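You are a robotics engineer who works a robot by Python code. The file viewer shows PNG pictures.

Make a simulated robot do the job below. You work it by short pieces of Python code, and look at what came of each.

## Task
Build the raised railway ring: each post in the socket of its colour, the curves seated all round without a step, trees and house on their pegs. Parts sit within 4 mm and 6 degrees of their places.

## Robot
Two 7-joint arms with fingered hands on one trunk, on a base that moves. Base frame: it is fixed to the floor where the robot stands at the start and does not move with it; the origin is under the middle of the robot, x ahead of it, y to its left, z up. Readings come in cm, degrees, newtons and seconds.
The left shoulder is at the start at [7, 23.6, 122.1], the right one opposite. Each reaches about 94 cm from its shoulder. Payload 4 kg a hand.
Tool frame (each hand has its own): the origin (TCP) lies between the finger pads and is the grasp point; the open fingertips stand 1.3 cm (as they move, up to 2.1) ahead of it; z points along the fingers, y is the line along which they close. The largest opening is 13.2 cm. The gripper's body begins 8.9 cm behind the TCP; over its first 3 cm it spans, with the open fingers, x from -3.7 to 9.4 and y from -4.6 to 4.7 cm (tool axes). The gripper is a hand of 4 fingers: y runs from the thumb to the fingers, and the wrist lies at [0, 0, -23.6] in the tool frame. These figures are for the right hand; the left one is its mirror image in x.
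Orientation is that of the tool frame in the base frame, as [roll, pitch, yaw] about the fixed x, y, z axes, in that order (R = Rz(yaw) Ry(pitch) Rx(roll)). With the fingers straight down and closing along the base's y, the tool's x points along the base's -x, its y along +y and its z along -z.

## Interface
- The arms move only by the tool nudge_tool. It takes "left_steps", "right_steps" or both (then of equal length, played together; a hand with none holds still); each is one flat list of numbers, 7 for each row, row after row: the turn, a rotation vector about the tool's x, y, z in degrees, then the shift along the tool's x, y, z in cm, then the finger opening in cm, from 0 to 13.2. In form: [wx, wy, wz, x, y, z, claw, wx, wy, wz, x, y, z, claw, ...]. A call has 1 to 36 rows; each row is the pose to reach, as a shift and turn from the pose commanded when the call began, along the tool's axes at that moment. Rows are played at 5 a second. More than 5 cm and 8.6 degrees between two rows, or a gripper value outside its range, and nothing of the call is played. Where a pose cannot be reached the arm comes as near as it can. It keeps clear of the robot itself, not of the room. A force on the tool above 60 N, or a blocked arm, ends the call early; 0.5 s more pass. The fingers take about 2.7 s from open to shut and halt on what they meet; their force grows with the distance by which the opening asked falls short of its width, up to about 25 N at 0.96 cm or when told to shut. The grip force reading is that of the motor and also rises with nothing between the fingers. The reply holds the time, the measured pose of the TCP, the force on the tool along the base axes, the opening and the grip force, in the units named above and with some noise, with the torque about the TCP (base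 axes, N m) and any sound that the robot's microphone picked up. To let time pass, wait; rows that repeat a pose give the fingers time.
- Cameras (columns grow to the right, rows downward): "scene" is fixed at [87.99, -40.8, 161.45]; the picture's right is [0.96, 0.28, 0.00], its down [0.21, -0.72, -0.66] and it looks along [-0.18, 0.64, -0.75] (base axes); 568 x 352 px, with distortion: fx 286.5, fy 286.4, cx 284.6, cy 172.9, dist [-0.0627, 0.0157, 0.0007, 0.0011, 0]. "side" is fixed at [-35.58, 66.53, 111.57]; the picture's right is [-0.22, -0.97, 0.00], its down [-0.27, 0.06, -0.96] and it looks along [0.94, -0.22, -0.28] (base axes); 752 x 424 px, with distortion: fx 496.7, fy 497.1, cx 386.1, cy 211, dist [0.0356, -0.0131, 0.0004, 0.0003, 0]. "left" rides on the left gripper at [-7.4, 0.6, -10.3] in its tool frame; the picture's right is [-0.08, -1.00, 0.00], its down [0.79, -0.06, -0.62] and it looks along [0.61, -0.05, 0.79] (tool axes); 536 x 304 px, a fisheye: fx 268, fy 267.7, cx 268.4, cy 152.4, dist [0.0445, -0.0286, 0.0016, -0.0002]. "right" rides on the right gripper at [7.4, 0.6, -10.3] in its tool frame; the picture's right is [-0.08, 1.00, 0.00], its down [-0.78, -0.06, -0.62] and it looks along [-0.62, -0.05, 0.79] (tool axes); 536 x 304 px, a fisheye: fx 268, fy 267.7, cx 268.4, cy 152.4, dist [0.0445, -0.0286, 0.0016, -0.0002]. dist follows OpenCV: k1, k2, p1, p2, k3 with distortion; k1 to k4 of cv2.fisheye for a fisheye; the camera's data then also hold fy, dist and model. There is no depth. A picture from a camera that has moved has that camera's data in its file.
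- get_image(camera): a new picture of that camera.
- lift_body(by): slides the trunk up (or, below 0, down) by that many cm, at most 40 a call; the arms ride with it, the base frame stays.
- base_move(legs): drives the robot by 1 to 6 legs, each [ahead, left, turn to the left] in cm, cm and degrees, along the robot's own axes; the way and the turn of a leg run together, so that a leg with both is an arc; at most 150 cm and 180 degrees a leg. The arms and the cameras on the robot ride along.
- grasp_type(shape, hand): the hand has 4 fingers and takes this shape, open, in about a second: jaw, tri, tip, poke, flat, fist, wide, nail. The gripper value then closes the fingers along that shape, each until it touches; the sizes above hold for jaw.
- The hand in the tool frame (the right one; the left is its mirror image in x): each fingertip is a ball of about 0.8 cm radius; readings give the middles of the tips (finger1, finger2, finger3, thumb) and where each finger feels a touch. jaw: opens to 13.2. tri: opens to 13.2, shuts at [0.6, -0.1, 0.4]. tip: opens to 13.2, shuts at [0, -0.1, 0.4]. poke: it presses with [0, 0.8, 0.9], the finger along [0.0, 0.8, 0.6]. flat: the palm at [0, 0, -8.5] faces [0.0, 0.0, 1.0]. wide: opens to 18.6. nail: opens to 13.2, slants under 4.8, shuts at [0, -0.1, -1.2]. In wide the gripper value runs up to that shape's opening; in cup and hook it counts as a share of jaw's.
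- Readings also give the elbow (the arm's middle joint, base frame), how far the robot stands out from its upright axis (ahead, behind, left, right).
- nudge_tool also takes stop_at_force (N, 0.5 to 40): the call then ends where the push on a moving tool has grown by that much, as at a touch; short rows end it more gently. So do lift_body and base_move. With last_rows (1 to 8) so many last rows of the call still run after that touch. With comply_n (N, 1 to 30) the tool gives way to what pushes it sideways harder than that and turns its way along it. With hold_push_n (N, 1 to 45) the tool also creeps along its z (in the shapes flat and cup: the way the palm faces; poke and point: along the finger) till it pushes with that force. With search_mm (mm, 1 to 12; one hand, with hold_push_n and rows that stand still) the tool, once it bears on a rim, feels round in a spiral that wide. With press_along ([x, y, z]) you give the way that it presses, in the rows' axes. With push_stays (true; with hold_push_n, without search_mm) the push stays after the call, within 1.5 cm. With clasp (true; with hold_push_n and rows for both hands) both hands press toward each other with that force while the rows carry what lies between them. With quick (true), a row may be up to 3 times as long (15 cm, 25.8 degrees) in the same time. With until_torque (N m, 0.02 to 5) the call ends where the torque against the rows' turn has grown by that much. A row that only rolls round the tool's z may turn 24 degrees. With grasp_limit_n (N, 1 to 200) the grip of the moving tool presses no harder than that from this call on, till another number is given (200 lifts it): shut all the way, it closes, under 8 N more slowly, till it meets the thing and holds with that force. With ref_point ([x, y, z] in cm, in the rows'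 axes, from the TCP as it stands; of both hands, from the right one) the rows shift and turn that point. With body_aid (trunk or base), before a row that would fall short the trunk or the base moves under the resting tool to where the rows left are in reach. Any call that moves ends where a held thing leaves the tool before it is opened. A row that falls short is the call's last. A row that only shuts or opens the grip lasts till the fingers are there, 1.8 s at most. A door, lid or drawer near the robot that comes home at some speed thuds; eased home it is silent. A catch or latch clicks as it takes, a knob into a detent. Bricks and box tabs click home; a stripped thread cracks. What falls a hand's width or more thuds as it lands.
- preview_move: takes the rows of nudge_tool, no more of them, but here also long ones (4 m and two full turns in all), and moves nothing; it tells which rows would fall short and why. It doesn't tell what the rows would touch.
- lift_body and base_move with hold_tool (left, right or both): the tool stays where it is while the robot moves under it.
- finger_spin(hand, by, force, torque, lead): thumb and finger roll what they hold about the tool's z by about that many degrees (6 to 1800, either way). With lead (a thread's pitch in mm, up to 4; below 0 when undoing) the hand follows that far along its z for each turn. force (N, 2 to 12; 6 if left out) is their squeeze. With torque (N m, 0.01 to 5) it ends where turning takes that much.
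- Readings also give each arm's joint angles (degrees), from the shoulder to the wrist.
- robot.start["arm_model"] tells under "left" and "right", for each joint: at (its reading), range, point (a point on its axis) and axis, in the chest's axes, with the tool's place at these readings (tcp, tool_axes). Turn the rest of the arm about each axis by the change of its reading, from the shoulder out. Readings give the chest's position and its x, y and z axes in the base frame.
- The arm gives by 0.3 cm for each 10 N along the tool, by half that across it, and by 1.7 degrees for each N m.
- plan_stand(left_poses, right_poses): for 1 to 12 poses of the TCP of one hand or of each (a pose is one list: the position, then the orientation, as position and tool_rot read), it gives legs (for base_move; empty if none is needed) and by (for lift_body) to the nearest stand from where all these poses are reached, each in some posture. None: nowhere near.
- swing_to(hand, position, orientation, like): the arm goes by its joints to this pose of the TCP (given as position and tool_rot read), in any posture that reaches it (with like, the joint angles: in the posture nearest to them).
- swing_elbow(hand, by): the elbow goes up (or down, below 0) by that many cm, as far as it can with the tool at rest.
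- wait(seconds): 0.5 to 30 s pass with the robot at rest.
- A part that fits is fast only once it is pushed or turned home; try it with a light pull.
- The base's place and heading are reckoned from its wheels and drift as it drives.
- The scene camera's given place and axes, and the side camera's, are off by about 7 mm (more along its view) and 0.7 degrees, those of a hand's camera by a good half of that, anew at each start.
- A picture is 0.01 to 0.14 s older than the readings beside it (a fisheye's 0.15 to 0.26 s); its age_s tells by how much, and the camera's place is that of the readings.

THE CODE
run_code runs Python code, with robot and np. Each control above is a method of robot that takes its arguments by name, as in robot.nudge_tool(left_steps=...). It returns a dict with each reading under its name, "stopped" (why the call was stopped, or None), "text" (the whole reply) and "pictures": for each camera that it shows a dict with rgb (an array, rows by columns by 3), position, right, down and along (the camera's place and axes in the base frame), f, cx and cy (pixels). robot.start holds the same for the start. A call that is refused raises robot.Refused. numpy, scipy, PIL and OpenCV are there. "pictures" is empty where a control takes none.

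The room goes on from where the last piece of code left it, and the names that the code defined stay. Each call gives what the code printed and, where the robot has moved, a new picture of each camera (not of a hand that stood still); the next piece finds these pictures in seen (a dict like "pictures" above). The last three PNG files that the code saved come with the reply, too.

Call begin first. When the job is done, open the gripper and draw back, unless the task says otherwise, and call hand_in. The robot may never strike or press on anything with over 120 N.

Request:
begin()

```text
The code runs in /workdir/runs/start0.
time: 0.0
left_position: [43.32, 49.01, 105.67]
left_tool_rot: [-179.9, -0.2, -180.0]
left_force: [-1.1, -0.5, 0.5]
left_moment: [0.03, 0.02, 0.01]
left_width: 13.17
left_grip_force: 0.1
left_shape: jaw
left_fingertips: [[-2.35, 7.46, 0.46], [0.03, 7.38, 0.51], [2.26, 7.44, 0.49], [-0.07, -7.6, 0.41]]
left_joint angles: [-10.9, 128.1, 5.2, 107.4, -69.4, 32.7, -150.9]
left_elbow: [14.13, 50.76, 142.64]
right_position: [48.07, 6.05, 107.37]
right_tool_rot: [-179.9, -0.1, 179.9]
right_force: [-0.1, 0.6, -0.2]
right_moment: [0.04, 0.0, 0.01]
right_width: 13.2
right_grip_force: 0.1
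right_shape: jaw
right_fingertips: [[2.33, 7.4, 0.47], [-0.01, 7.39, 0.57], [-2.3, 7.36, 0.44], [0.01, -7.43, 0.43]]
right_joint angles: [119.8, 1.4, -98.5, 87.5, -83.7, 30.0, 85.6]
right_elbow: [37.41, -21.15, 138.96]
trunk travel left (down, up): [-70.0, 24.0]
robot x, y, heading: [-0.05, -0.07, -0.1]
stands out: [53.5, 28.8, 59.0, 29.4]
chest position: [0.46, 0.2, 122.08]
chest axes: [[1.0, 0.0, -0.0031], [0.0, 1.0, -0.002], [0.0031, 0.002, 1.0]]
at 0 s; pictures: scene, right, left, side
```

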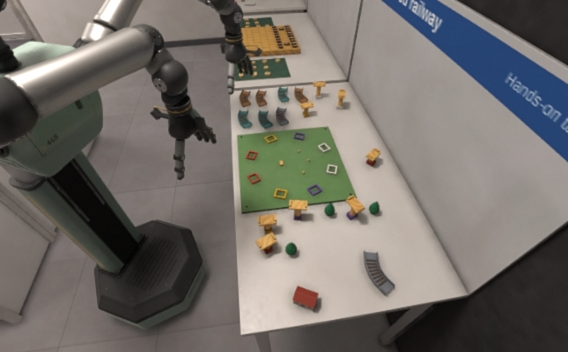

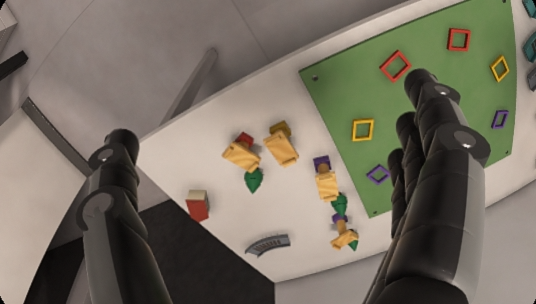

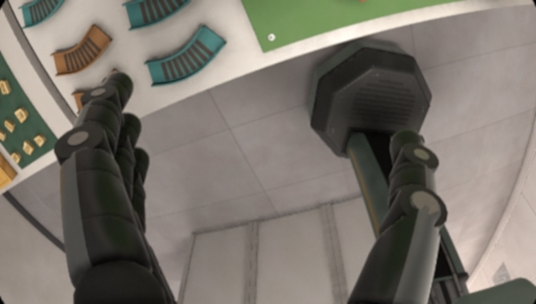

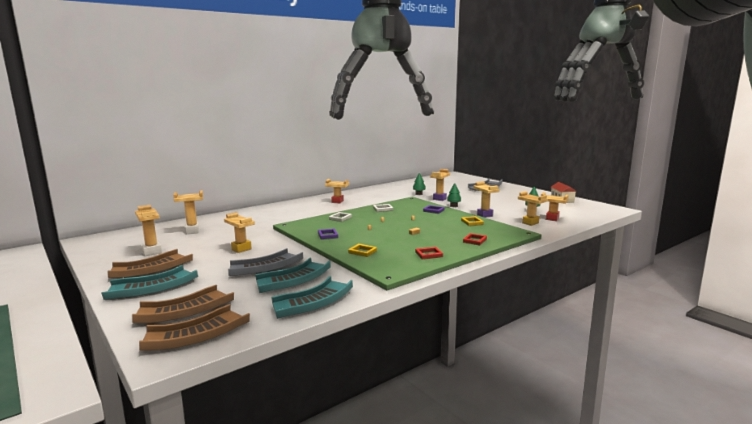

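```python
import numpy as np, cv2, json
from PIL import Image
print(robot.start.keys())
for k,v in robot.start['pictures'].items():
    print(k,{a:(b if a!='rgb' else b.shape) for a,b in v.items()})
print(robot.start['arm_model'])
def crop(img,box,s,name):
    x0,y0,x1,y1=box
    im=cv2.resize(img[y0:y1,x0:x1],None,fx=s,fy=s,interpolation=cv2.INTER_CUBIC)
    Image.fromarray(im).save(name)
P=robot.start['pictures']
crop(P['scene']['rgb'],(220,70,420,330),5,'a.png')
crop(P['side']['rgb'],(90,160,380,370),5,'b.png')
crop(P['side']['rgb'],(300,150,620,300),5,'c.png')
```

```text
dict_keys(['stopped', 'text', 'time', 'left_position', 'left_tool_rot', 'left_force', 'left_moment', 'left_width', 'left_grip_force', 'left_shape', 'left_fingertips', 'left_joint angles', 'left_elbow', 'right_position', 'right_tool_rot', 'right_force', 'right_moment', 'right_width', 'right_grip_force', 'right_shape', 'right_fingertips', 'right_joint angles', 'right_elbow', 'trunk travel left (down, up)', 'robot x, y, heading', 'stands out', 'chest position', 'chest axes', 'pictures', 'arm_model'])
scene {'position': array([ 87.99, -40.8 , 161.45]), 'right': array([0.9611, 0.2761, 0.    ]), 'down': array([ 0.2065, -0.7187, -0.664 ]), 'along': array([-0.1833,  0.6381, -0.7478]), 'f': 286.5, 'cx': 284.6, 'cy': 172.9, 'fy': 286.4, 'dist': array([-0.0627,  0.0157,  0.0007,  0.0011,  0.    ]), 'model': 'radial', 'age_s': 0.081, 'rgb': (352, 568, 3)}
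right {'position': array([ 40.64,   6.8 , 117.56]), 'right': array([ 0.078 ,  0.997 , -0.0015]), 'down': array([ 0.786 , -0.0606,  0.6152]), 'along': array([ 0.6133, -0.0492, -0.7883]), 'f': 268.0, 'cx': 268.4, 'cy': 152.4, 'fy': 267.7, 'dist': array([ 0.0445, -0.0286,  0.0016, -0.0002]), 'model': 'fisheye', 'age_s': 0.235, 'rgb': (304, 536, 3)}
left {'position': array([ 50.9 ,  49.39, 116.08]), 'right': array([ 0.077 , -0.997 ,  0.0017]), 'down': array([-0.783 , -0.0594,  0.6192]), 'along': array([-0.6172, -0.049 , -0.7853]), 'f': 268.0, 'cx': 268.4, 'cy': 152.4, 'fy': 267.7, 'dist': array([ 0.0445, -0.0286,  0.0016, -0.0002]), 'model': 'fisheye', 'age_s': 0.196, 'rgb': (304, 536, 3)}
side {'position': array([-35.58,  66.53, 111.57]), 'right': array([-0.2244, -0.9745,  0.    ]), 'down': array([-0.2681,  0.0617, -0.9614]), 'along': array([ 0.9369, -0.2158, -0.2751]), 'f': 496.7, 'cx': 386.1, 'cy': 211.0, 'fy': 497.1, 'dist': array([ 0.0356, -0.0131,  0.0004,  0.0003,  0.    ]), 'model': 'radial', 'age_s': 0.081, 'rgb': (424, 752, 3)}
{'left': {'at': [-10.93, 128.08, 5.16, 107.39, -69.37, 32.72, -150.91], 'range': [[-66.0, 170.0], [-23.0, 147.0], [-147.0, 147.0], [2.0, 144.0], [-84.0, 84.0], [-115.0, 115.0], [-172.0, 172.0]], 'point': [[6.62, 15.99, 0.08], [6.62, 23.31, 0.09], [7.82, 31.5, 6.43], [13.73, 50.44, 20.83], [40.55, 44.68, 14.35], [42.65, 48.41, 7.77], [42.68, 48.42, 2.27]], 'axis': [[0.0, -1.0, -0.002], [0.9825, 0.0004, -0.1865], [-0.115, -0.786, -0.6075], [-0.0578, 0.6158, -0.7858], [-0.4062, -0.7335, -0.5449], [-0.8738, 0.4862, -0.0032], [-0.0054, -0.0031, 1.0]], 'slides': [False, False, False, False, False, False, False], 'tcp': [42.78, 48.48, -15.87], 'tool_axes': [[-1.0, 0.0, -0.0054], [0.0, 1.0, 0.0031], [0.0054, 0.0031, -1.0]]}, 'right': {'at': [119.78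, 1.36, -98.5, 87.48, -83.68, 29.97, 85.57], 'range': [[-66.0, 170.0], [-23.0, 147.0], [-147.0, 147.0], [2.0, 144.0], [-84.0, 84.0], [-115.0, 115.0], [-172.0, 172.0]], 'point': [[6.62, -16.47, 0.02], [6.62, -23.79, 0.0], [15.64, -24.05, 5.2], [37.0, -21.55, 16.98], [43.4, 5.89, 15.98], [47.35, 5.6, 9.2], [47.38, 5.62, 3.7]], 'axis': [[0.0, -1.0, -0.002], [0.4994, 0.0017, -0.8663], [0.8661, -0.0248, 0.4992], [-0.4909, 0.1461, 0.8589], [0.8611, -0.0682, 0.5038], [0.0773, 0.997, 0.0029], [0.0052, 0.0025, -1.0]], 'slides': [False, False, False, False, False, False, False], 'tcp': [47.47, 5.66, -14.43], 'tool_axes': [[-1.0, 0.0, -0.0052], [0.0, 1.0, 0.0025], [0.0052, 0.0025, -1.0]]}}
at 0 s; pictures: a.png, b.png, c.png
```

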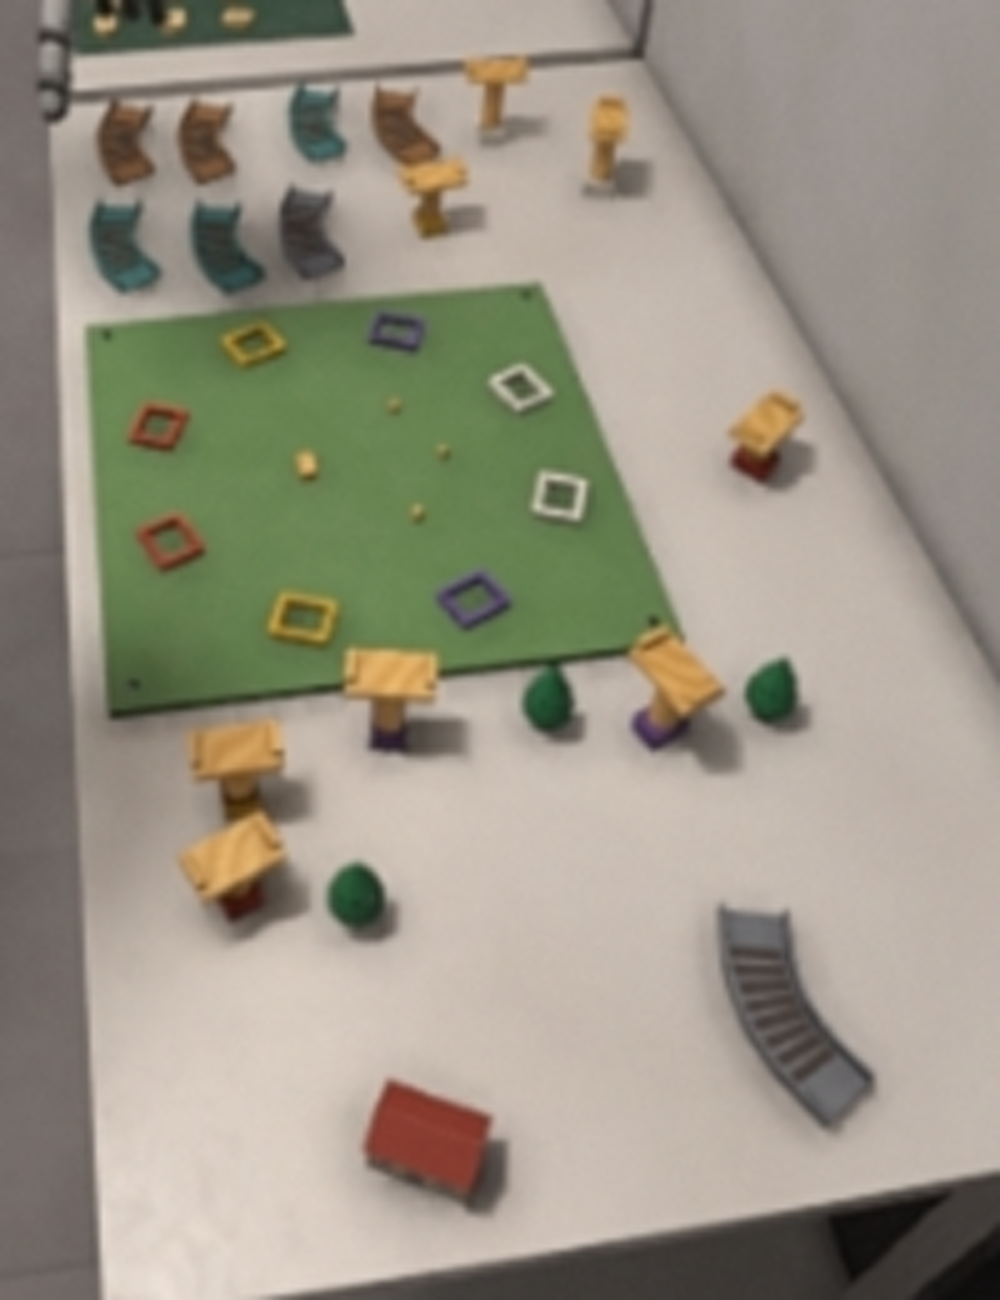

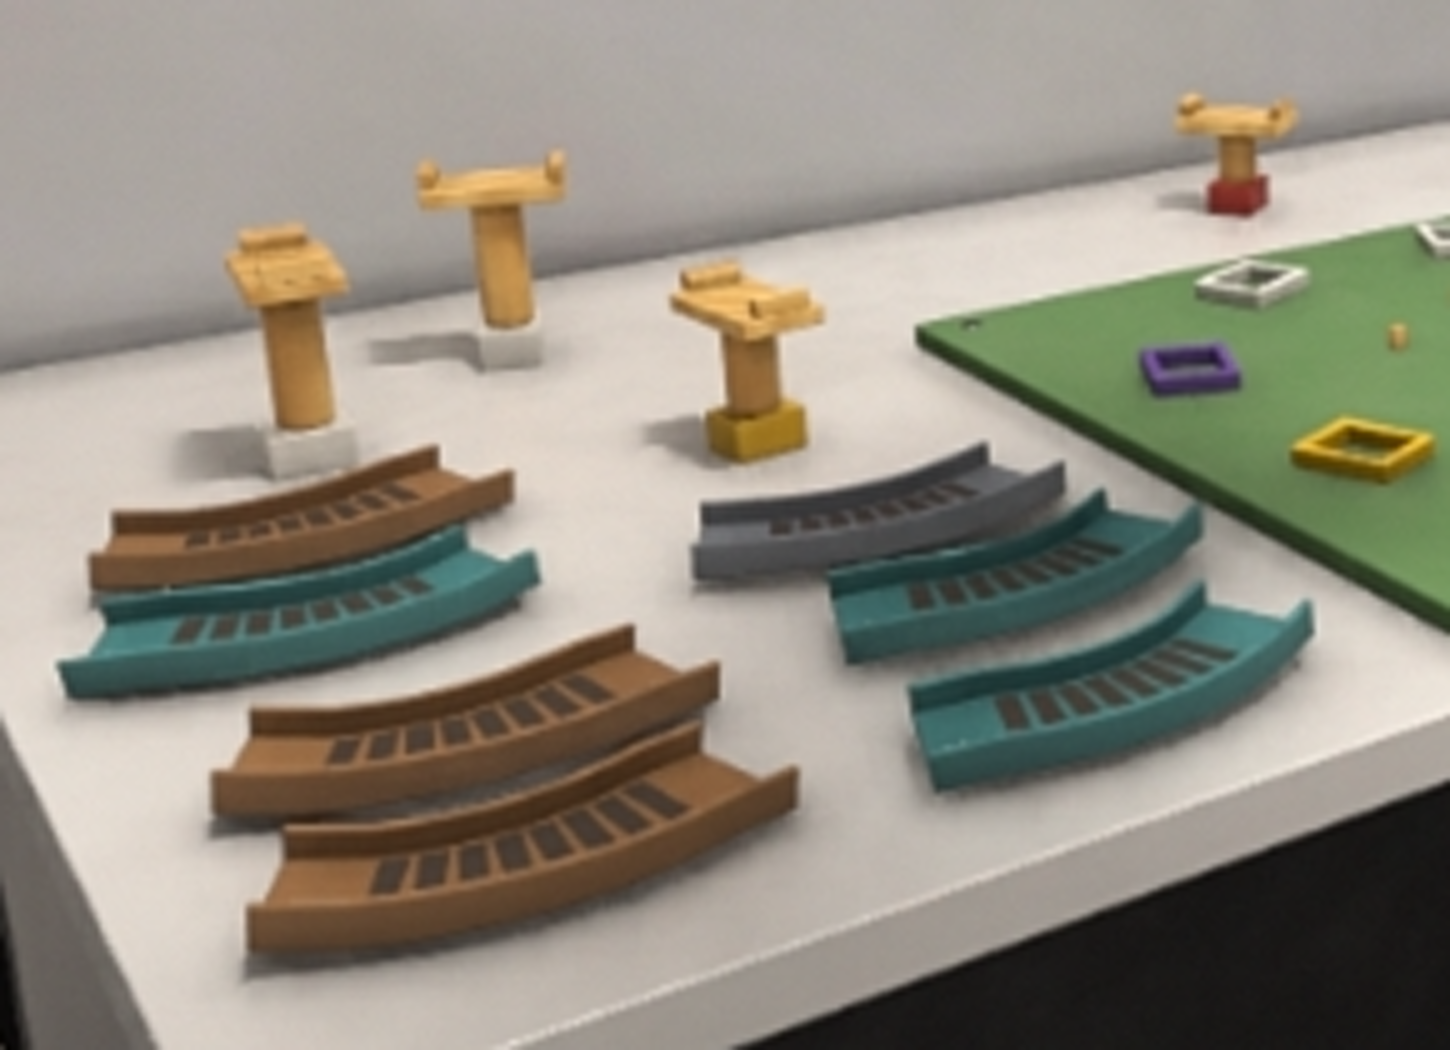

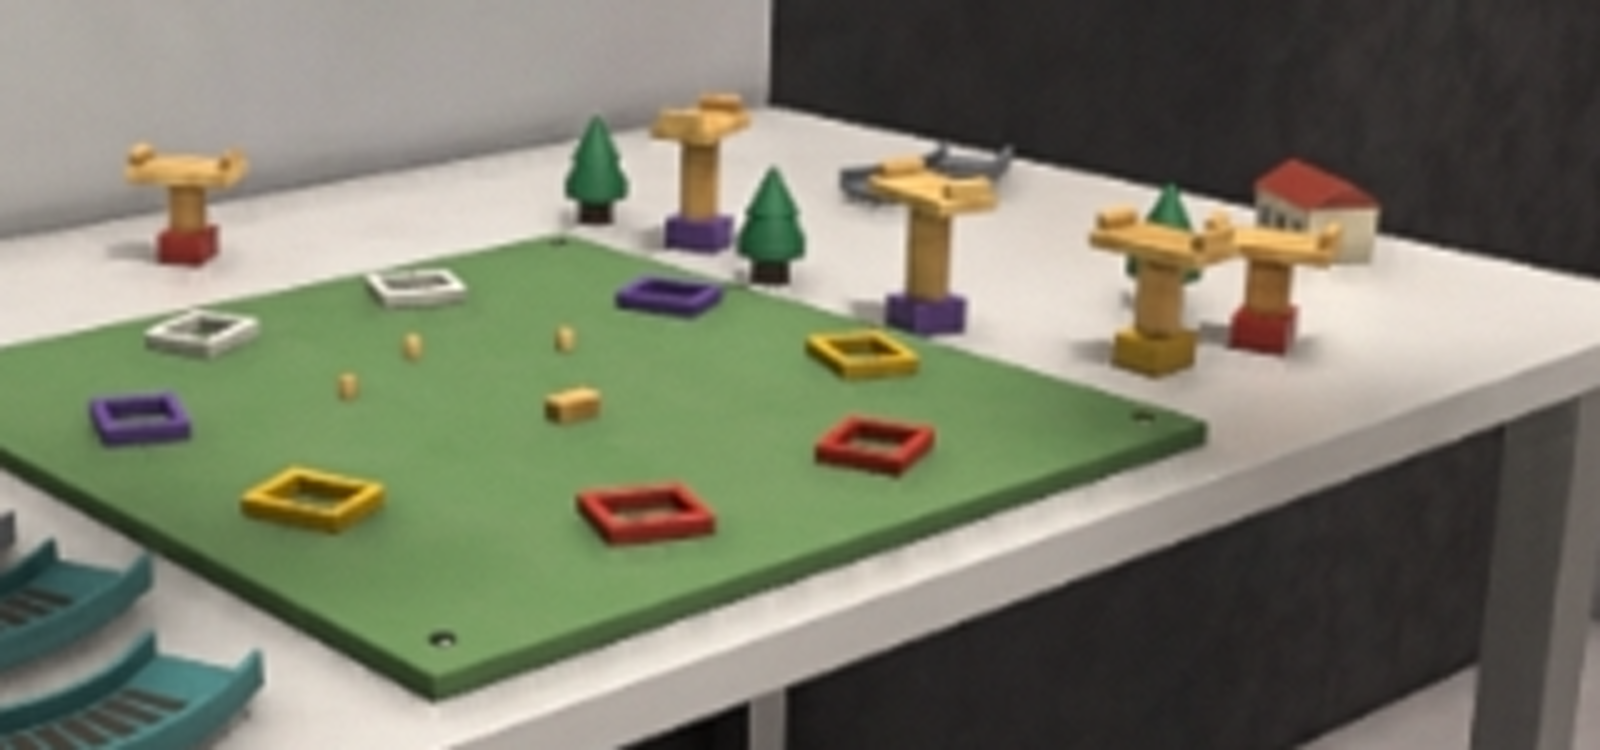

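```python
from scipy.spatial.transform import Rotation as Rot
from scipy.optimize import least_squares
np.set_printoptions(precision=2,suppress=True,linewidth=150)
def Kof(c): return np.array([[c['f'],0,c['cx']],[0,c['fy'],c['cy']],[0,0,1.]])
def Rc(c):
    M=np.array([c['right'],c['down'],c['along']],float).T
    u,_,vt=np.linalg.svd(M); return u@vt
def rays(c,px):
    px=np.array(px,float).reshape(-1,1,2)
    if c['model']=='fisheye': n=cv2.fisheye.undistortPoints(px,Kof(c),np.array(c['dist'],float))
    else: n=cv2.undistortPoints(px,Kof(c),np.array(c['dist'],float))
    n=n.reshape(-1,2); d=np.c_[n,np.ones(len(n))]@Rc(c).T
    return d/np.linalg.norm(d,axis=1)[:,None]
def proj(c,X):
    X=np.array(X,float).reshape(-1,3); Y=(X-c['position'])@Rc(c)
    if c['model']=='fisheye':
        r=np.hypot(Y[:,0],Y[:,1]); th=np.arctan2(r,Y[:,2]); k=c['dist']
        td=th*(1+k[0]*th**2+k[1]*th**4+k[2]*th**6+k[3]*th**8); s=td/np.maximum(r,1e-9)
        return np.c_[c['f']*Y[:,0]*s+c['cx'],c['fy']*Y[:,1]*s+c['cy']]
    x=Y[:,0]/Y[:,2];y=Y[:,1]/Y[:,2];k1,k2,p1,p2,k3=c['dist'];r2=x*x+y*y
    g=1+k1*r2+k2*r2**2+k3*r2**3
    return np.c_[c['f']*(x*g+2*p1*x*y+p2*(r2+2*x*x))+c['cx'],c['fy']*(y*g+p1*(r2+2*y*y)+2*p2*x*y)+c['cy']]
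def onz(c,px,z):
    d=rays(c,px); t=(z-c['position'][2])/d[:,2]; return c['position']+d*t[:,None]
def tri(obs):
    A=np.zeros((3,3));b=np.zeros(3);L=[]
    for c,p in obs:
        d=rays(c,p)[0];M=np.eye(3)-np.outer(d,d);A+=M;b+=M@c['position'];L.append((M,c['position']))
    X=np.linalg.solve(A,b);return X,[round(float(np.linalg.norm(M@(X-o))),2) for M,o in L]
sc=lambda x,y:(220+(x+.5)/5-.5,70+(y+.5)/5-.5)
sd=lambda x,y:(300+(x+.5)/5-.5,150+(y+.5)/5-.5)
pts={'screwNL':((107,334),(442,637)),'screwNR':((133,685),(1143,415)),'screwFR':((653,621),(558,241)),
'redL':((160,425),(646,505)),'redR':((170,541),(875,438)),'yelR':((303,616),(862,348)),'purR':((474,598),(669,291)),
'whR':((560,495),(416,282)),'whL':((521,386),(202,326)),'purL':((397,331),(140,410)),'yelL':((254,343),(314,492)),
'hpeg':((306,463),(572,400)),'pegR':((418,512),(565,336)),'pegM':((442,451),(412,344)),'pegL':((394,404),(347,384)),
'tree1':((555,661),(773,166)),'tree2':((787,657),(597,114)),'redpost':((767,422),(186,165)),'purpost1':((392,674),(934,188)),'purpost2':((677,672),(700,118)),'yelpost':((238,750),(1160,237)),'redpost2':((233,856),(1272,238))}
for k,(a,b) in pts.items(): print(k,*tri([(P['scene'],sc(*a)),(P['side'],sd(*b))]))
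```

```text
screwNL [42.33 47.92 76.45] [0.4, 0.4]
screwNR [58.61 12.46 76.76] [0.34, 0.34]
screwFR [93.81 29.07 76.55] [0.57, 0.57]
redL [51.36 37.6  77.2 ] [0.4, 0.4]
redR [56.66 25.77 77.27] [0.45, 0.45]
yelR [68.68 21.46 77.39] [0.4, 0.4]
purR [80.51 26.97 77.18] [0.53, 0.53]
whR [84.9  39.23 77.18] [0.56, 0.56]
whL [79.47 51.07 77.1 ] [0.6, 0.6]
purL [67.42 55.38 76.96] [0.7, 0.7]
yelL [55.67 49.92 77.07] [0.53, 0.53]
hpeg [64.37 36.81 77.24] [0.47, 0.47]
pegR [74.38 34.28 77.08] [0.48, 0.48]
pegM [74.69 41.66 76.98] [0.61, 0.61]
pegL [69.48 45.89 76.96] [0.53, 0.53]
tree1 [87.36 19.14 81.91] [0.36, 0.36]
tree2 [102.83  24.23  81.75] [0.56, 0.56]
redpost [99.87 49.03 80.42] [0.69, 0.69]
purpost1 [77.07 14.43 82.8 ] [0.4, 0.4]
purpost2 [95.58 20.24 82.73] [0.66, 0.66]
yelpost [68.85  6.43 81.9 ] [0.42, 0.42]
redpost2 [70.73 -0.6  81.02] [0.33, 0.33]
at 0 s; pictures: none, as the robot has not moved
```

```python
crop(P['scene']['rgb'],(0,0,300,352),3,'a.png')
S=P['scene']
th=np.radians(24.8); U=np.array([np.cos(th),np.sin(th)]); V=np.array([-np.sin(th),np.cos(th)])
def uv(X): X=np.atleast_2d(X); return np.c_[X[:,:2]@U,X[:,:2]@V]
print('table corners',uv(onz(S,[(240.5,334),(468,295),(348,81),(229.5,90)],75.5)))
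names=['house','grayR','tree3','c_br1','c_br2','c_te3','c_br3','c_te1','c_te2','c_gr','whp1','whp2','yelp']
pp=[(430,1140),(775,1025),(357,900),(122,145),(203,143),(312,125),(400,128),(118,250),(222,250),(307,235),(493,130),(600,185),(430,225)]
for n,p in zip(names,pp): X=onz(S,[sc(*p)],77); print(n,X,uv(X))
print('base',uv(onz(S,[(205,262),(198,240),(165,222),(181,308),(135,322),(98,290)],15)))
```

```text
table corners [[ 53.64 -54.43]
 [120.92 -54.87]
 [120.66  65.08]
 [ 53.88  65.94]]
house [[ 86.25 -13.01  77.  ]] [[ 72.84 -47.99]]
grayR [[104.8   -0.77  77.  ]] [[ 94.81 -44.66]]
tree3 [[78.3   0.33 77.  ]] [[ 71.21 -32.55]]
c_br1 [[32.95 74.81 77.  ]] [[61.29 54.09]]
c_br2 [[40.91 77.4  77.  ]] [[69.6  53.11]]
c_te3 [[50.81 83.66 77.  ]] [[81.21 54.63]]
c_br3 [[59.81 85.66 77.  ]] [[90.22 52.68]]
c_te1 [[39.05 58.37 77.  ]] [[59.93 36.6 ]]
c_te2 [[48.57 61.05 77.  ]] [[69.7  35.05]]
c_gr [[55.66 65.48 77.  ]] [[77.99 36.09]]
whp1 [[69.22 88.02 77.  ]] [[99.76 50.87]]
whp2 [[81.45 81.46 77.  ]] [[108.1   39.78]]
yelp [[66.63 70.27 77.  ]] [[89.96 35.85]]
base [[ 30.25  -2.49]
 [ 25.95  11.53]
 [  5.61  26.59]
 [ 18.98 -25.02]
 [ -2.68 -28.65]
 [-24.7  -10.37]]
at 0 s; pictures: a.png
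```

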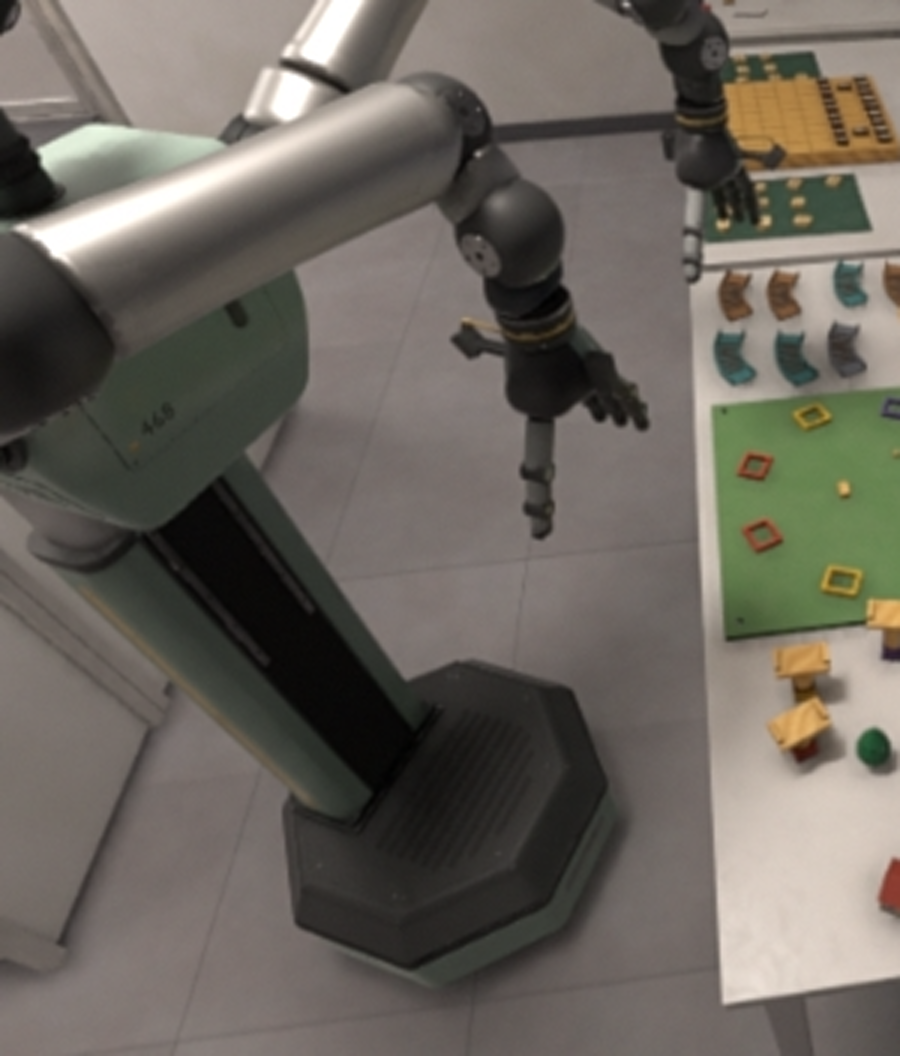

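```python
AM=robot.start['arm_model']
def fk(hand,q):
    m=AM[hand];R=np.eye(3);t=np.zeros(3);pts=[]
    for i in range(7):
        a=np.array(m['axis'][i]);a=a/np.linalg.norm(a);p=np.array(m['point'][i])
        pts.append(R@p+t)
        Ri=Rot.from_rotvec(a*np.radians(q[i]-m['at'][i])).as_matrix()
        t=R@(p-Ri@p)+t;R=R@Ri
    return R@np.array(m['tcp'])+t,R@np.array(m['tool_axes']).T,pts
def Rdown(yaw): # tool down; yaw = direction (base frame) of tool -x
    return Rot.from_euler('z',yaw,degrees=True).as_matrix()@np.diag([-1,1,-1.])
def ik(hand,p,R,q0=None,n=6,seed=0):
    rg=np.array(AM[hand]['range']);rs=np.random.RandomState(seed);best=[]
    def f(q):
        a,B,_=fk(hand,q);return np.r_[a-p,20*Rot.from_matrix(B@R.T).as_rotvec(),0.02*((q-rg.mean(1))/(rg[:,1]-rg[:,0])*2)**3]
    for k in range(n):
        q=np.array(q0,float) if (k==0 and q0 is not None) else rs.uniform(rg[:,0],rg[:,1])
        s=least_squares(f,np.clip(q,rg[:,0]+1e-3,rg[:,1]-1e-3),bounds=(rg[:,0],rg[:,1]),max_nfev=60)
        e=np.linalg.norm(s.fun[:6])
        if e<0.1: best.append((min((s.x-rg[:,0]).min(),(rg[:,1]-s.x).min()),s.x))
    best.sort(key=lambda a:-a[0]);return best
for h in ['left','right']:
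    a,B,pts=fk(h,AM[h]['at']);print(np.linalg.norm(pts[1]-pts[3]),np.linalg.norm(pts[3]-pts[5]),np.linalg.norm(pts[5]-a))
    q=np.array([0,0,0,2,0,0,0.]);a,B,pts=fk(h,q);print(a,np.array(pts),B)
import time;t0=time.time()
for nm,p in [('near',(24,-6,-42)),('mid',(42,-6,-42)),('far',(58,0,-40)),('vfar',(68,-5,-30)),('vfar',(72,-5,-25))]:
    r=ik('right',np.array(p,float),Rdown(0),n=5);print(nm,[(round(a),b.round()) for a,b in r[:3]])
print(time.time()-t0)
```

```text
34.88175167619883 31.797026590547738 23.640461078413846
[  9.01  23.51 -94.22] [[  6.62  15.99   0.08]
 [  6.62  23.31   0.09]
 [  6.65  23.34 -10.34]
 [  9.87  23.38 -34.64]
 [  7.8   23.44 -62.75]
 [  8.1   23.46 -70.59]
 [  8.32  23.47 -76.09]] [[-0.    1.    0.04]
 [ 1.    0.    0.  ]
 [ 0.    0.04 -1.  ]]
34.87524050096286 30.079451457764318 23.630380868703746
[  8.98 -23.62 -94.29] [[  6.62 -16.47   0.02]
 [  6.62 -23.79   0.01]
 [  6.65 -23.77 -10.41]
 [  9.86 -23.72 -34.72]
 [  7.8  -23.68 -62.83]
 [  8.09 -23.66 -70.68]
 [  8.3  -23.66 -76.18]] [[-0.    1.    0.04]
 [ 1.    0.    0.  ]
 [ 0.    0.04 -1.  ]]
near [(7, array([  91.,    8., -118.,  137.,  -69.,  -19.,  125.])), (7, array([  98.,    4., -124.,  137.,  -61.,  -18.,  126.]))]
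mid [(9, array([  86.,   20., -105.,  109.,  -75.,   -9.,   88.]))]
far [(6, array([  86.,    2., -101.,   62.,  -78.,    2.,   60.]))]
vfar [(7, array([  98.,  -11., -128.,   30.,  -77.,   38.,   42.])), (0, array([ 99., -23., 133.,  30.,  76.,  38., 172.])), (0, array([ 99., -23., 133.,  30.,  76.,  38., 172.]))]
vfar []
4.207477569580078
at 0 s; pictures: none, as the robot has not moved
```

```python
def _rod(a,t): # a (3,), t (N,)
    K=np.array([[0,-a[2],a[1]],[a[2],0,-a[0]],[-a[1],a[0],0]])
    return np.eye(3)+np.sin(t)[:,None,None]*K+(1-np.cos(t))[:,None,None]*(K@K)
def fkN(hand,Q):
    m=AM[hand];N=len(Q);R=np.tile(np.eye(3),(N,1,1));t=np.zeros((N,3));A=[];Pp=[]
    for i in range(7):
        a=np.array(m['axis'][i]);a=a/np.linalg.norm(a);p=np.array(m['point'][i])
        A.append(R@a);Pp.append(R@p+t)
        Ri=_rod(a,np.radians(Q[:,i]-m['at'][i]))
        t=np.einsum('nij,nj->ni',R,p-Ri@p)+t;R=R@Ri
    return R@np.array(m['tcp'])+t,R@np.array(m['tool_axes']).T,np.stack(A,1),np.stack(Pp,1)
def ikN(hand,p,R,N=60,margin=3,Q0=None,it=60):
    rg=np.array(AM[hand]['range']);rs=np.random.RandomState(1)
    Q=rs.uniform(rg[:,0],rg[:,1],(N,7)) if Q0 is None else np.array(Q0,float).reshape(-1,7)
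    lo,hi=rg[:,0]+margin,rg[:,1]-margin
    for k in range(it):
        x,B,A,Pp=fkN(hand,Q)
        e=np.c_[p-x,25*Rot.from_matrix(R@B.transpose(0,2,1)).as_rotvec()]
        J=np.concatenate([np.cross(A,x[:,None]-Pp),25*A],2).transpose(0,2,1)
        g=np.einsum('nij,ni->nj',J,e); fz=((Q<=lo+1e-6)&(g<0))|((Q>=hi-1e-6)&(g>0)); J=J*(~fz)[:,None,:]
        d=np.einsum('nij,ni->nj',J,np.linalg.solve(J@J.transpose(0,2,1)+2*np.eye(6),e[...,None])[...,0])
        d=np.degrees(d);d/=np.maximum(1,np.abs(d).max(1)/25)[:,None];Q=np.clip(Q+d,lo,hi)
    ok=np.linalg.norm(e,axis=1)<0.15
    return Q[ok]
for dz in [-30,-38,-46,-54]:
    print('dz',dz)
    for x in [68,64,60,56,50,40,30,24,18]:
        print(x,[len(ikN('right',np.array([x,y,dz],float),Rdown(0),N=30,margin=6,it=40)) for y in [30,20,10,0,-12,-24,-40,-55]])
```

```text
dz -30
68 [0, 0, 0, 2, 6, 8, 8, 5]
64 [0, 0, 0, 7, 6, 6, 8, 5]
60 [0, 0, 0, 7, 6, 6, 8, 8]
56 [0, 0, 6, 7, 6, 6, 17, 17]
50 [0, 0, 8, 7, 6, 14, 16, 17]
40 [0, 0, 7, 8, 7, 13, 16, 15]
30 [0, 0, 9, 6, 0, 0, 0, 15]
24 [0, 0, 9, 6, 0, 0, 0, 17]
18 [0, 0, 0, 0, 0, 0, 0, 17]
dz -38
68 [0, 0, 0, 5, 10, 7, 14, 5]
64 [0, 0, 0, 10, 6, 6, 7, 5]
60 [0, 0, 0, 6, 7, 6, 8, 9]
56 [0, 0, 6, 6, 7, 6, 8, 7]
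50 [0, 0, 8, 5, 7, 6, 16, 17]
40 [0, 0, 6, 6, 8, 8, 17, 18]
30 [0, 0, 6, 6, 0, 0, 12, 17]
24 [0, 0, 6, 6, 0, 0, 0, 17]
18 [0, 0, 0, 0, 0, 0, 0, 17]
dz -46
68 [0, 0, 0, 6, 16, 14, 13, 0]
64 [0, 0, 0, 12, 11, 10, 11, 5]
60 [0, 0, 0, 11, 10, 8, 11, 13]
56 [0, 0, 6, 10, 10, 5, 9, 10]
50 [0, 0, 10, 6, 6, 7, 7, 9]
40 [0, 0, 6, 6, 6, 7, 16, 16]
30 [0, 0, 6, 6, 5, 8, 18, 16]
24 [0, 0, 6, 6, 6, 0, 16, 18]
18 [0, 0, 0, 6, 0, 0, 0, 15]
dz -54
68 [0, 0, 0, 0, 10, 8, 7, 0]
64 [0, 0, 0, 10, 14, 16, 15, 0]
60 [0, 0, 0, 14, 15, 13, 15, 15]
56 [0, 0, 0, 13, 15, 14, 16, 15]
50 [0, 0, 13, 13, 14, 11, 10, 15]
40 [0, 0, 11, 12, 12, 11, 10, 10]
30 [0, 7, 14, 13, 12, 11, 10, 18]
24 [0, 8, 13, 14, 13, 13, 12, 18]
18 [0, 10, 12, 14, 16, 17, 17, 18]
at 0 s; pictures: none, as the robot has not moved
```

```python
r=robot.lift_body(by=8)
tgt=36*U+6*V
r=robot.base_move(legs=[[0,0,24.8],[36,6,0]])
print(r['text'])
```

```text
time: 5.4
left_position: [48.2, 84.4, 113.65]
left_tool_rot: [-179.9, -0.2, -154.3]
left_force: [0.3, -0.3, -0.7]
left_moment: [-0.01, 0.03, -0.01]
left_width: 13.17
left_grip_force: 0.0
left_shape: jaw
left_fingertips: [[-2.35, 7.46, 0.46], [0.03, 7.38, 0.51], [2.26, 7.44, 0.49], [-0.07, -7.6, 0.41]]
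left_joint angles: [-10.3, 128.2, 4.9, 107.7, -69.5, 33.0, -150.9]
left_elbow: [21.04, 73.17, 150.8]
right_position: [71.03, 47.86, 115.09]
right_tool_rot: [-179.8, -0.2, -154.2]
right_force: [0.4, 0.7, -1.0]
right_moment: [0.0, 0.02, -0.03]
right_width: 13.2
right_grip_force: 0.1
right_shape: jaw
right_fingertips: [[2.33, 7.4, 0.47], [-0.01, 7.39, 0.57], [-2.3, 7.36, 0.44], [0.01, -7.43, 0.43]]
right_joint angles: [120.0, 1.5, -98.2, 87.8, -84.0, 30.1, 85.7]
right_elbow: [72.87, 18.5, 146.61]
trunk travel left (down, up): [-77.9, 16.1]
robot x, y, heading: [30.38, 21.59, 25.7]
stands out: [53.7, 28.8, 59.1, 29.4]
chest position: [30.62, 22.03, 129.84]
chest axes: [[0.9007, 0.4344, -0.0064], [-0.4344, 0.9007, -0.0024], [0.0047, 0.0049, 1.0]]
at 5 s; pictures: scene, right, left, side
```

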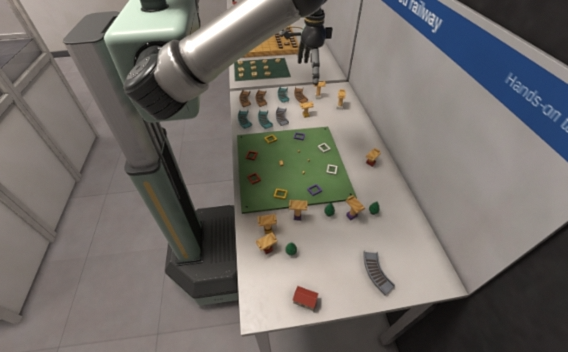

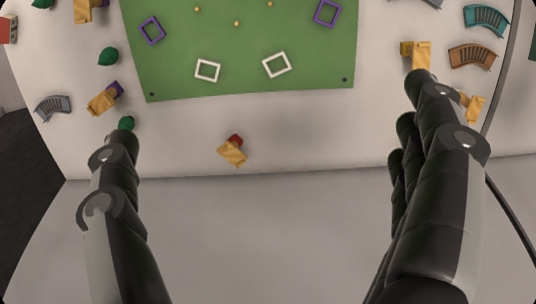

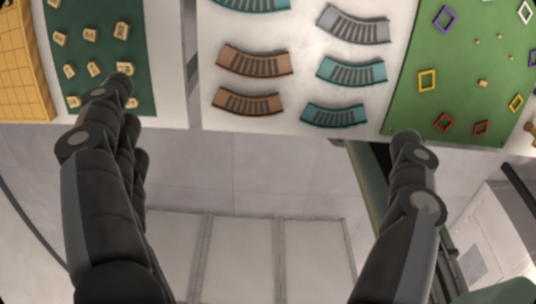

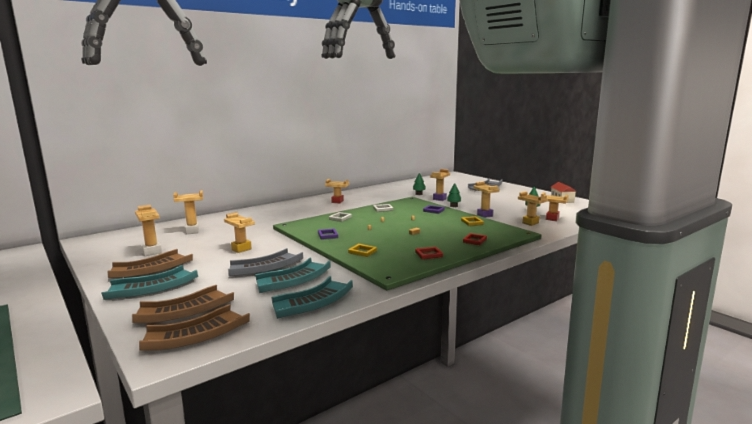

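```python
RT=Rot.from_euler('z',24.8,degrees=True).as_matrix()   # table axes in base frame
ST={'r':r}
GR={'left':13.2,'right':13.2}
def upd(r):
    ST['r']=r
    if r.get('stopped'): print('STOPPED:',r['stopped'])
    return r
def pose(h,r=None):
    r=r or ST['r'];return RT.T@np.array(r[h+'_position']),RT.T@Rot.from_euler('xyz',r[h+'_tool_rot'],degrees=True).as_matrix()
def force(h,r=None):
    r=r or ST['r'];return RT.T@np.array(r[h+'_force'])
def camT(c):
    d=dict(c)
    for k in ['position','right','down','along']: d[k]=RT.T@np.array(c[k])
    return d
def yawof(R): return np.degrees(np.arctan2(-R[1,1]*0-R[0,1],R[1,1]))
def show(h):
    p,R=pose(h);r=ST['r']
    print(h,'p',p,'yaw %.1f'%yawof(R),'z',(R[:,2]*57.3).round(1)[:2],'w',r[h+'_width'],'gf',r[h+'_grip_force'],'F',force(h).round(1),'q',np.round(r[h+'_joint angles']))
def rows_to(h,p,R,g=None,v=3.0,w=7.0,nmin=2,start=None,ease=True):
    p0,R0=start or pose(h)
    d=R0.T@(np.array(p,float)-p0);rv=Rot.from_matrix(R0.T@R).as_rotvec(degrees=True)
    k=1.25 if ease else 1
    n=int(max(nmin,np.ceil(k*np.linalg.norm(d)/v),np.ceil(k*np.linalg.norm(rv)/w)))
    g=GR[h] if g is None else g
    s=np.arange(1,n+1)/n
    if ease: s=s-0.25*np.sin(2*np.pi*s)/(2*np.pi)
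    return [list(rv*a)+list(d*a)+[g] for a in s]
def play(h,rows,**kw):
    GR[h]=rows[-1][6]
    return upd(robot.nudge_tool(**{h+'_steps':[float(x) for row in rows for x in row]},**kw))
def go(h,p,R=None,g=None,v=3.0,w=7.0,**kw):
    if R is None: R=pose(h)[1]
    if np.isscalar(R): R=Rdown(R)
    rows=rows_to(h,p,R,g,v,w)
    if len(rows)>36:
        p0,R0=pose(h);Rm=R0@Rot.from_rotvec(0.5*Rot.from_matrix(R0.T@R).as_rotvec()).as_matrix()
        r=go(h,(p0+np.array(p))/2,Rm,g,v,w,**kw)
        if r['stopped']: return r
        return go(h,p,R,g,v,w,**kw)
    r=play(h,rows,**kw)
    e=np.linalg.norm(pose(h)[0]-p)
    if e>0.4 and not kw: print('OFF by %.2f'%e, r['text'][:300] if e>1 else '')
    return r
def prev(h,p,R):
    if np.isscalar(R): R=Rdown(R)
    rows=rows_to(h,p,R,None,5,10,ease=False)[:36]
    return robot.preview_move(**{h+'_steps':[float(x) for row in rows for x in row]})['text']
L=[]
for i in range(6):
    r=upd(robot.wait(seconds=0.5));g=robot.get_image(camera='right');c=g['pictures']['right']
    print(r['right_position'],r['right_tool_rot'],r['right_force'],'|',g.get('right_position'),g.get('right_tool_rot'),c['position'],c['along'].tolist())
print(g['text'])
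show('right');show('left')
```

```text
[70.82, 47.8, 115.16] [-179.8, -0.2, -154.3] [-0.5, 0.3, -0.5] | None None [ 63.95  45.26 125.4 ] [0.5729, 0.2206, -0.7893]
[70.83, 47.68, 115.31] [-179.9, -0.1, -154.3] [0.4, 0.3, 0.4] | None None [ 63.84  45.01 125.6 ] [0.5733, 0.2213, -0.7889]
[70.83, 47.69, 115.28] [-179.8, -0.1, -154.2] [0.5, 0.5, 0.0] | None None [ 63.84  45.03 125.57] [0.573, 0.221, -0.7892]
[70.86, 47.71, 115.27] [-180.0, -0.1, -154.2] [0.2, -0.2, -0.2] | None None [ 63.87  45.05 125.57] [0.5729, 0.2209, -0.7893]
[70.86, 47.71, 115.27] [-179.9, -0.1, -154.1] [0.1, -0.2, 0.0] | None None [ 63.87  45.04 125.57] [0.5729, 0.2209, -0.7893]
[70.86, 47.71, 115.28] [-179.9, -0.1, -154.1] [-0.1, -0.3, 0.4] | None None [ 63.87  45.04 125.57] [0.5729, 0.2209, -0.7893]
taken
right p [ 84.34  13.59 115.28] yaw 1.1 z [-0.1 -0.1] w 13.2 gf 0.1 F [-0.2 -0.2  0.4] q [120.   1. -98.  87. -84.  30.  85.]
left p [ 78.95  56.43 113.59] yaw 0.9 z [-0.2 -0.1] w 13.17 gf 0.1 F [ 0.   0.3 -0.3] q [ -11.  128.    5.  107.  -69.   33. -151.]
at 8 s; pictures: scene, side
```

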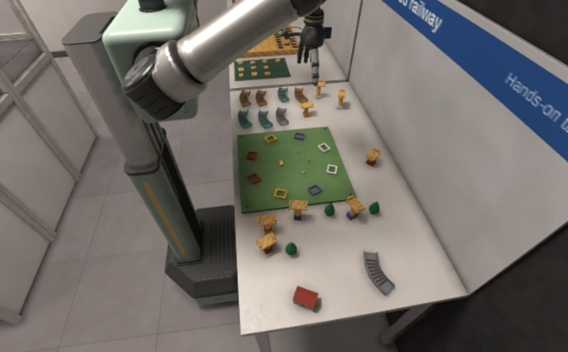

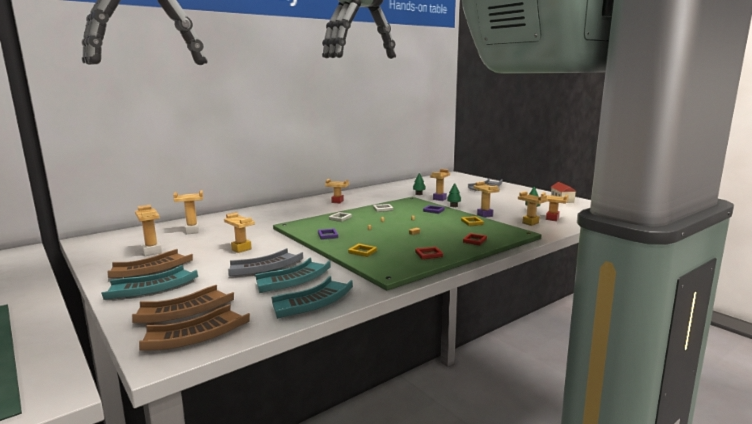

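```python
SH={'left':[],'right':[]}
def snap(h,name=None,s=2.5,w=0.5,n=1):
    if w: upd(robot.wait(seconds=w))
    cs=[robot.get_image(camera=h)['pictures'][h] for i in range(n)]
    c=camT(cs[-1])
    if n>1: c['rgb']=np.mean([x['rgb'] for x in cs],0).round().astype(np.uint8)
    if h in SH: c['hand']=h;c['tool']=pose(h);SH[h].append(c);c['id']=len(SH[h])-1
    if name: Image.fromarray(cv2.resize(c['rgb'],None,fx=s,fy=s,interpolation=cv2.INTER_CUBIC)).save(name)
    return c
print(prev('right',[66,4,100],0))
go('right',[66,4,100],0);show('right');c=snap('right','a.png')
go('right',[78,-10,97],80);show('right');c=snap('right','b.png')
```

```text
every row is in reach
right fingertips at the last pose, as now bent (base frame): [[53.0, 37.0, 99.6], [55.1, 38.0, 99.6], [57.2, 38.9, 99.6], [61.3, 24.4, 99.7]]
right p [65.82  3.86 99.91] yaw -0.1 z [-0.  -0.3] w 13.2 gf 0.2 F [-1.2  0.8 -0.7] q [ 113.   11. -106.  138.  -66.    7.  126.]
right p [78.16 -9.9  97.09] yaw 79.9 z [-0.2  0.4] w 13.2 gf 0.2 F [ 0.5 -0.3 -0.1] q [ 116.   36. -125.  127.  -62.    6.    7.]
at 16 s; pictures: scene, right, side, a.png, b.png
```

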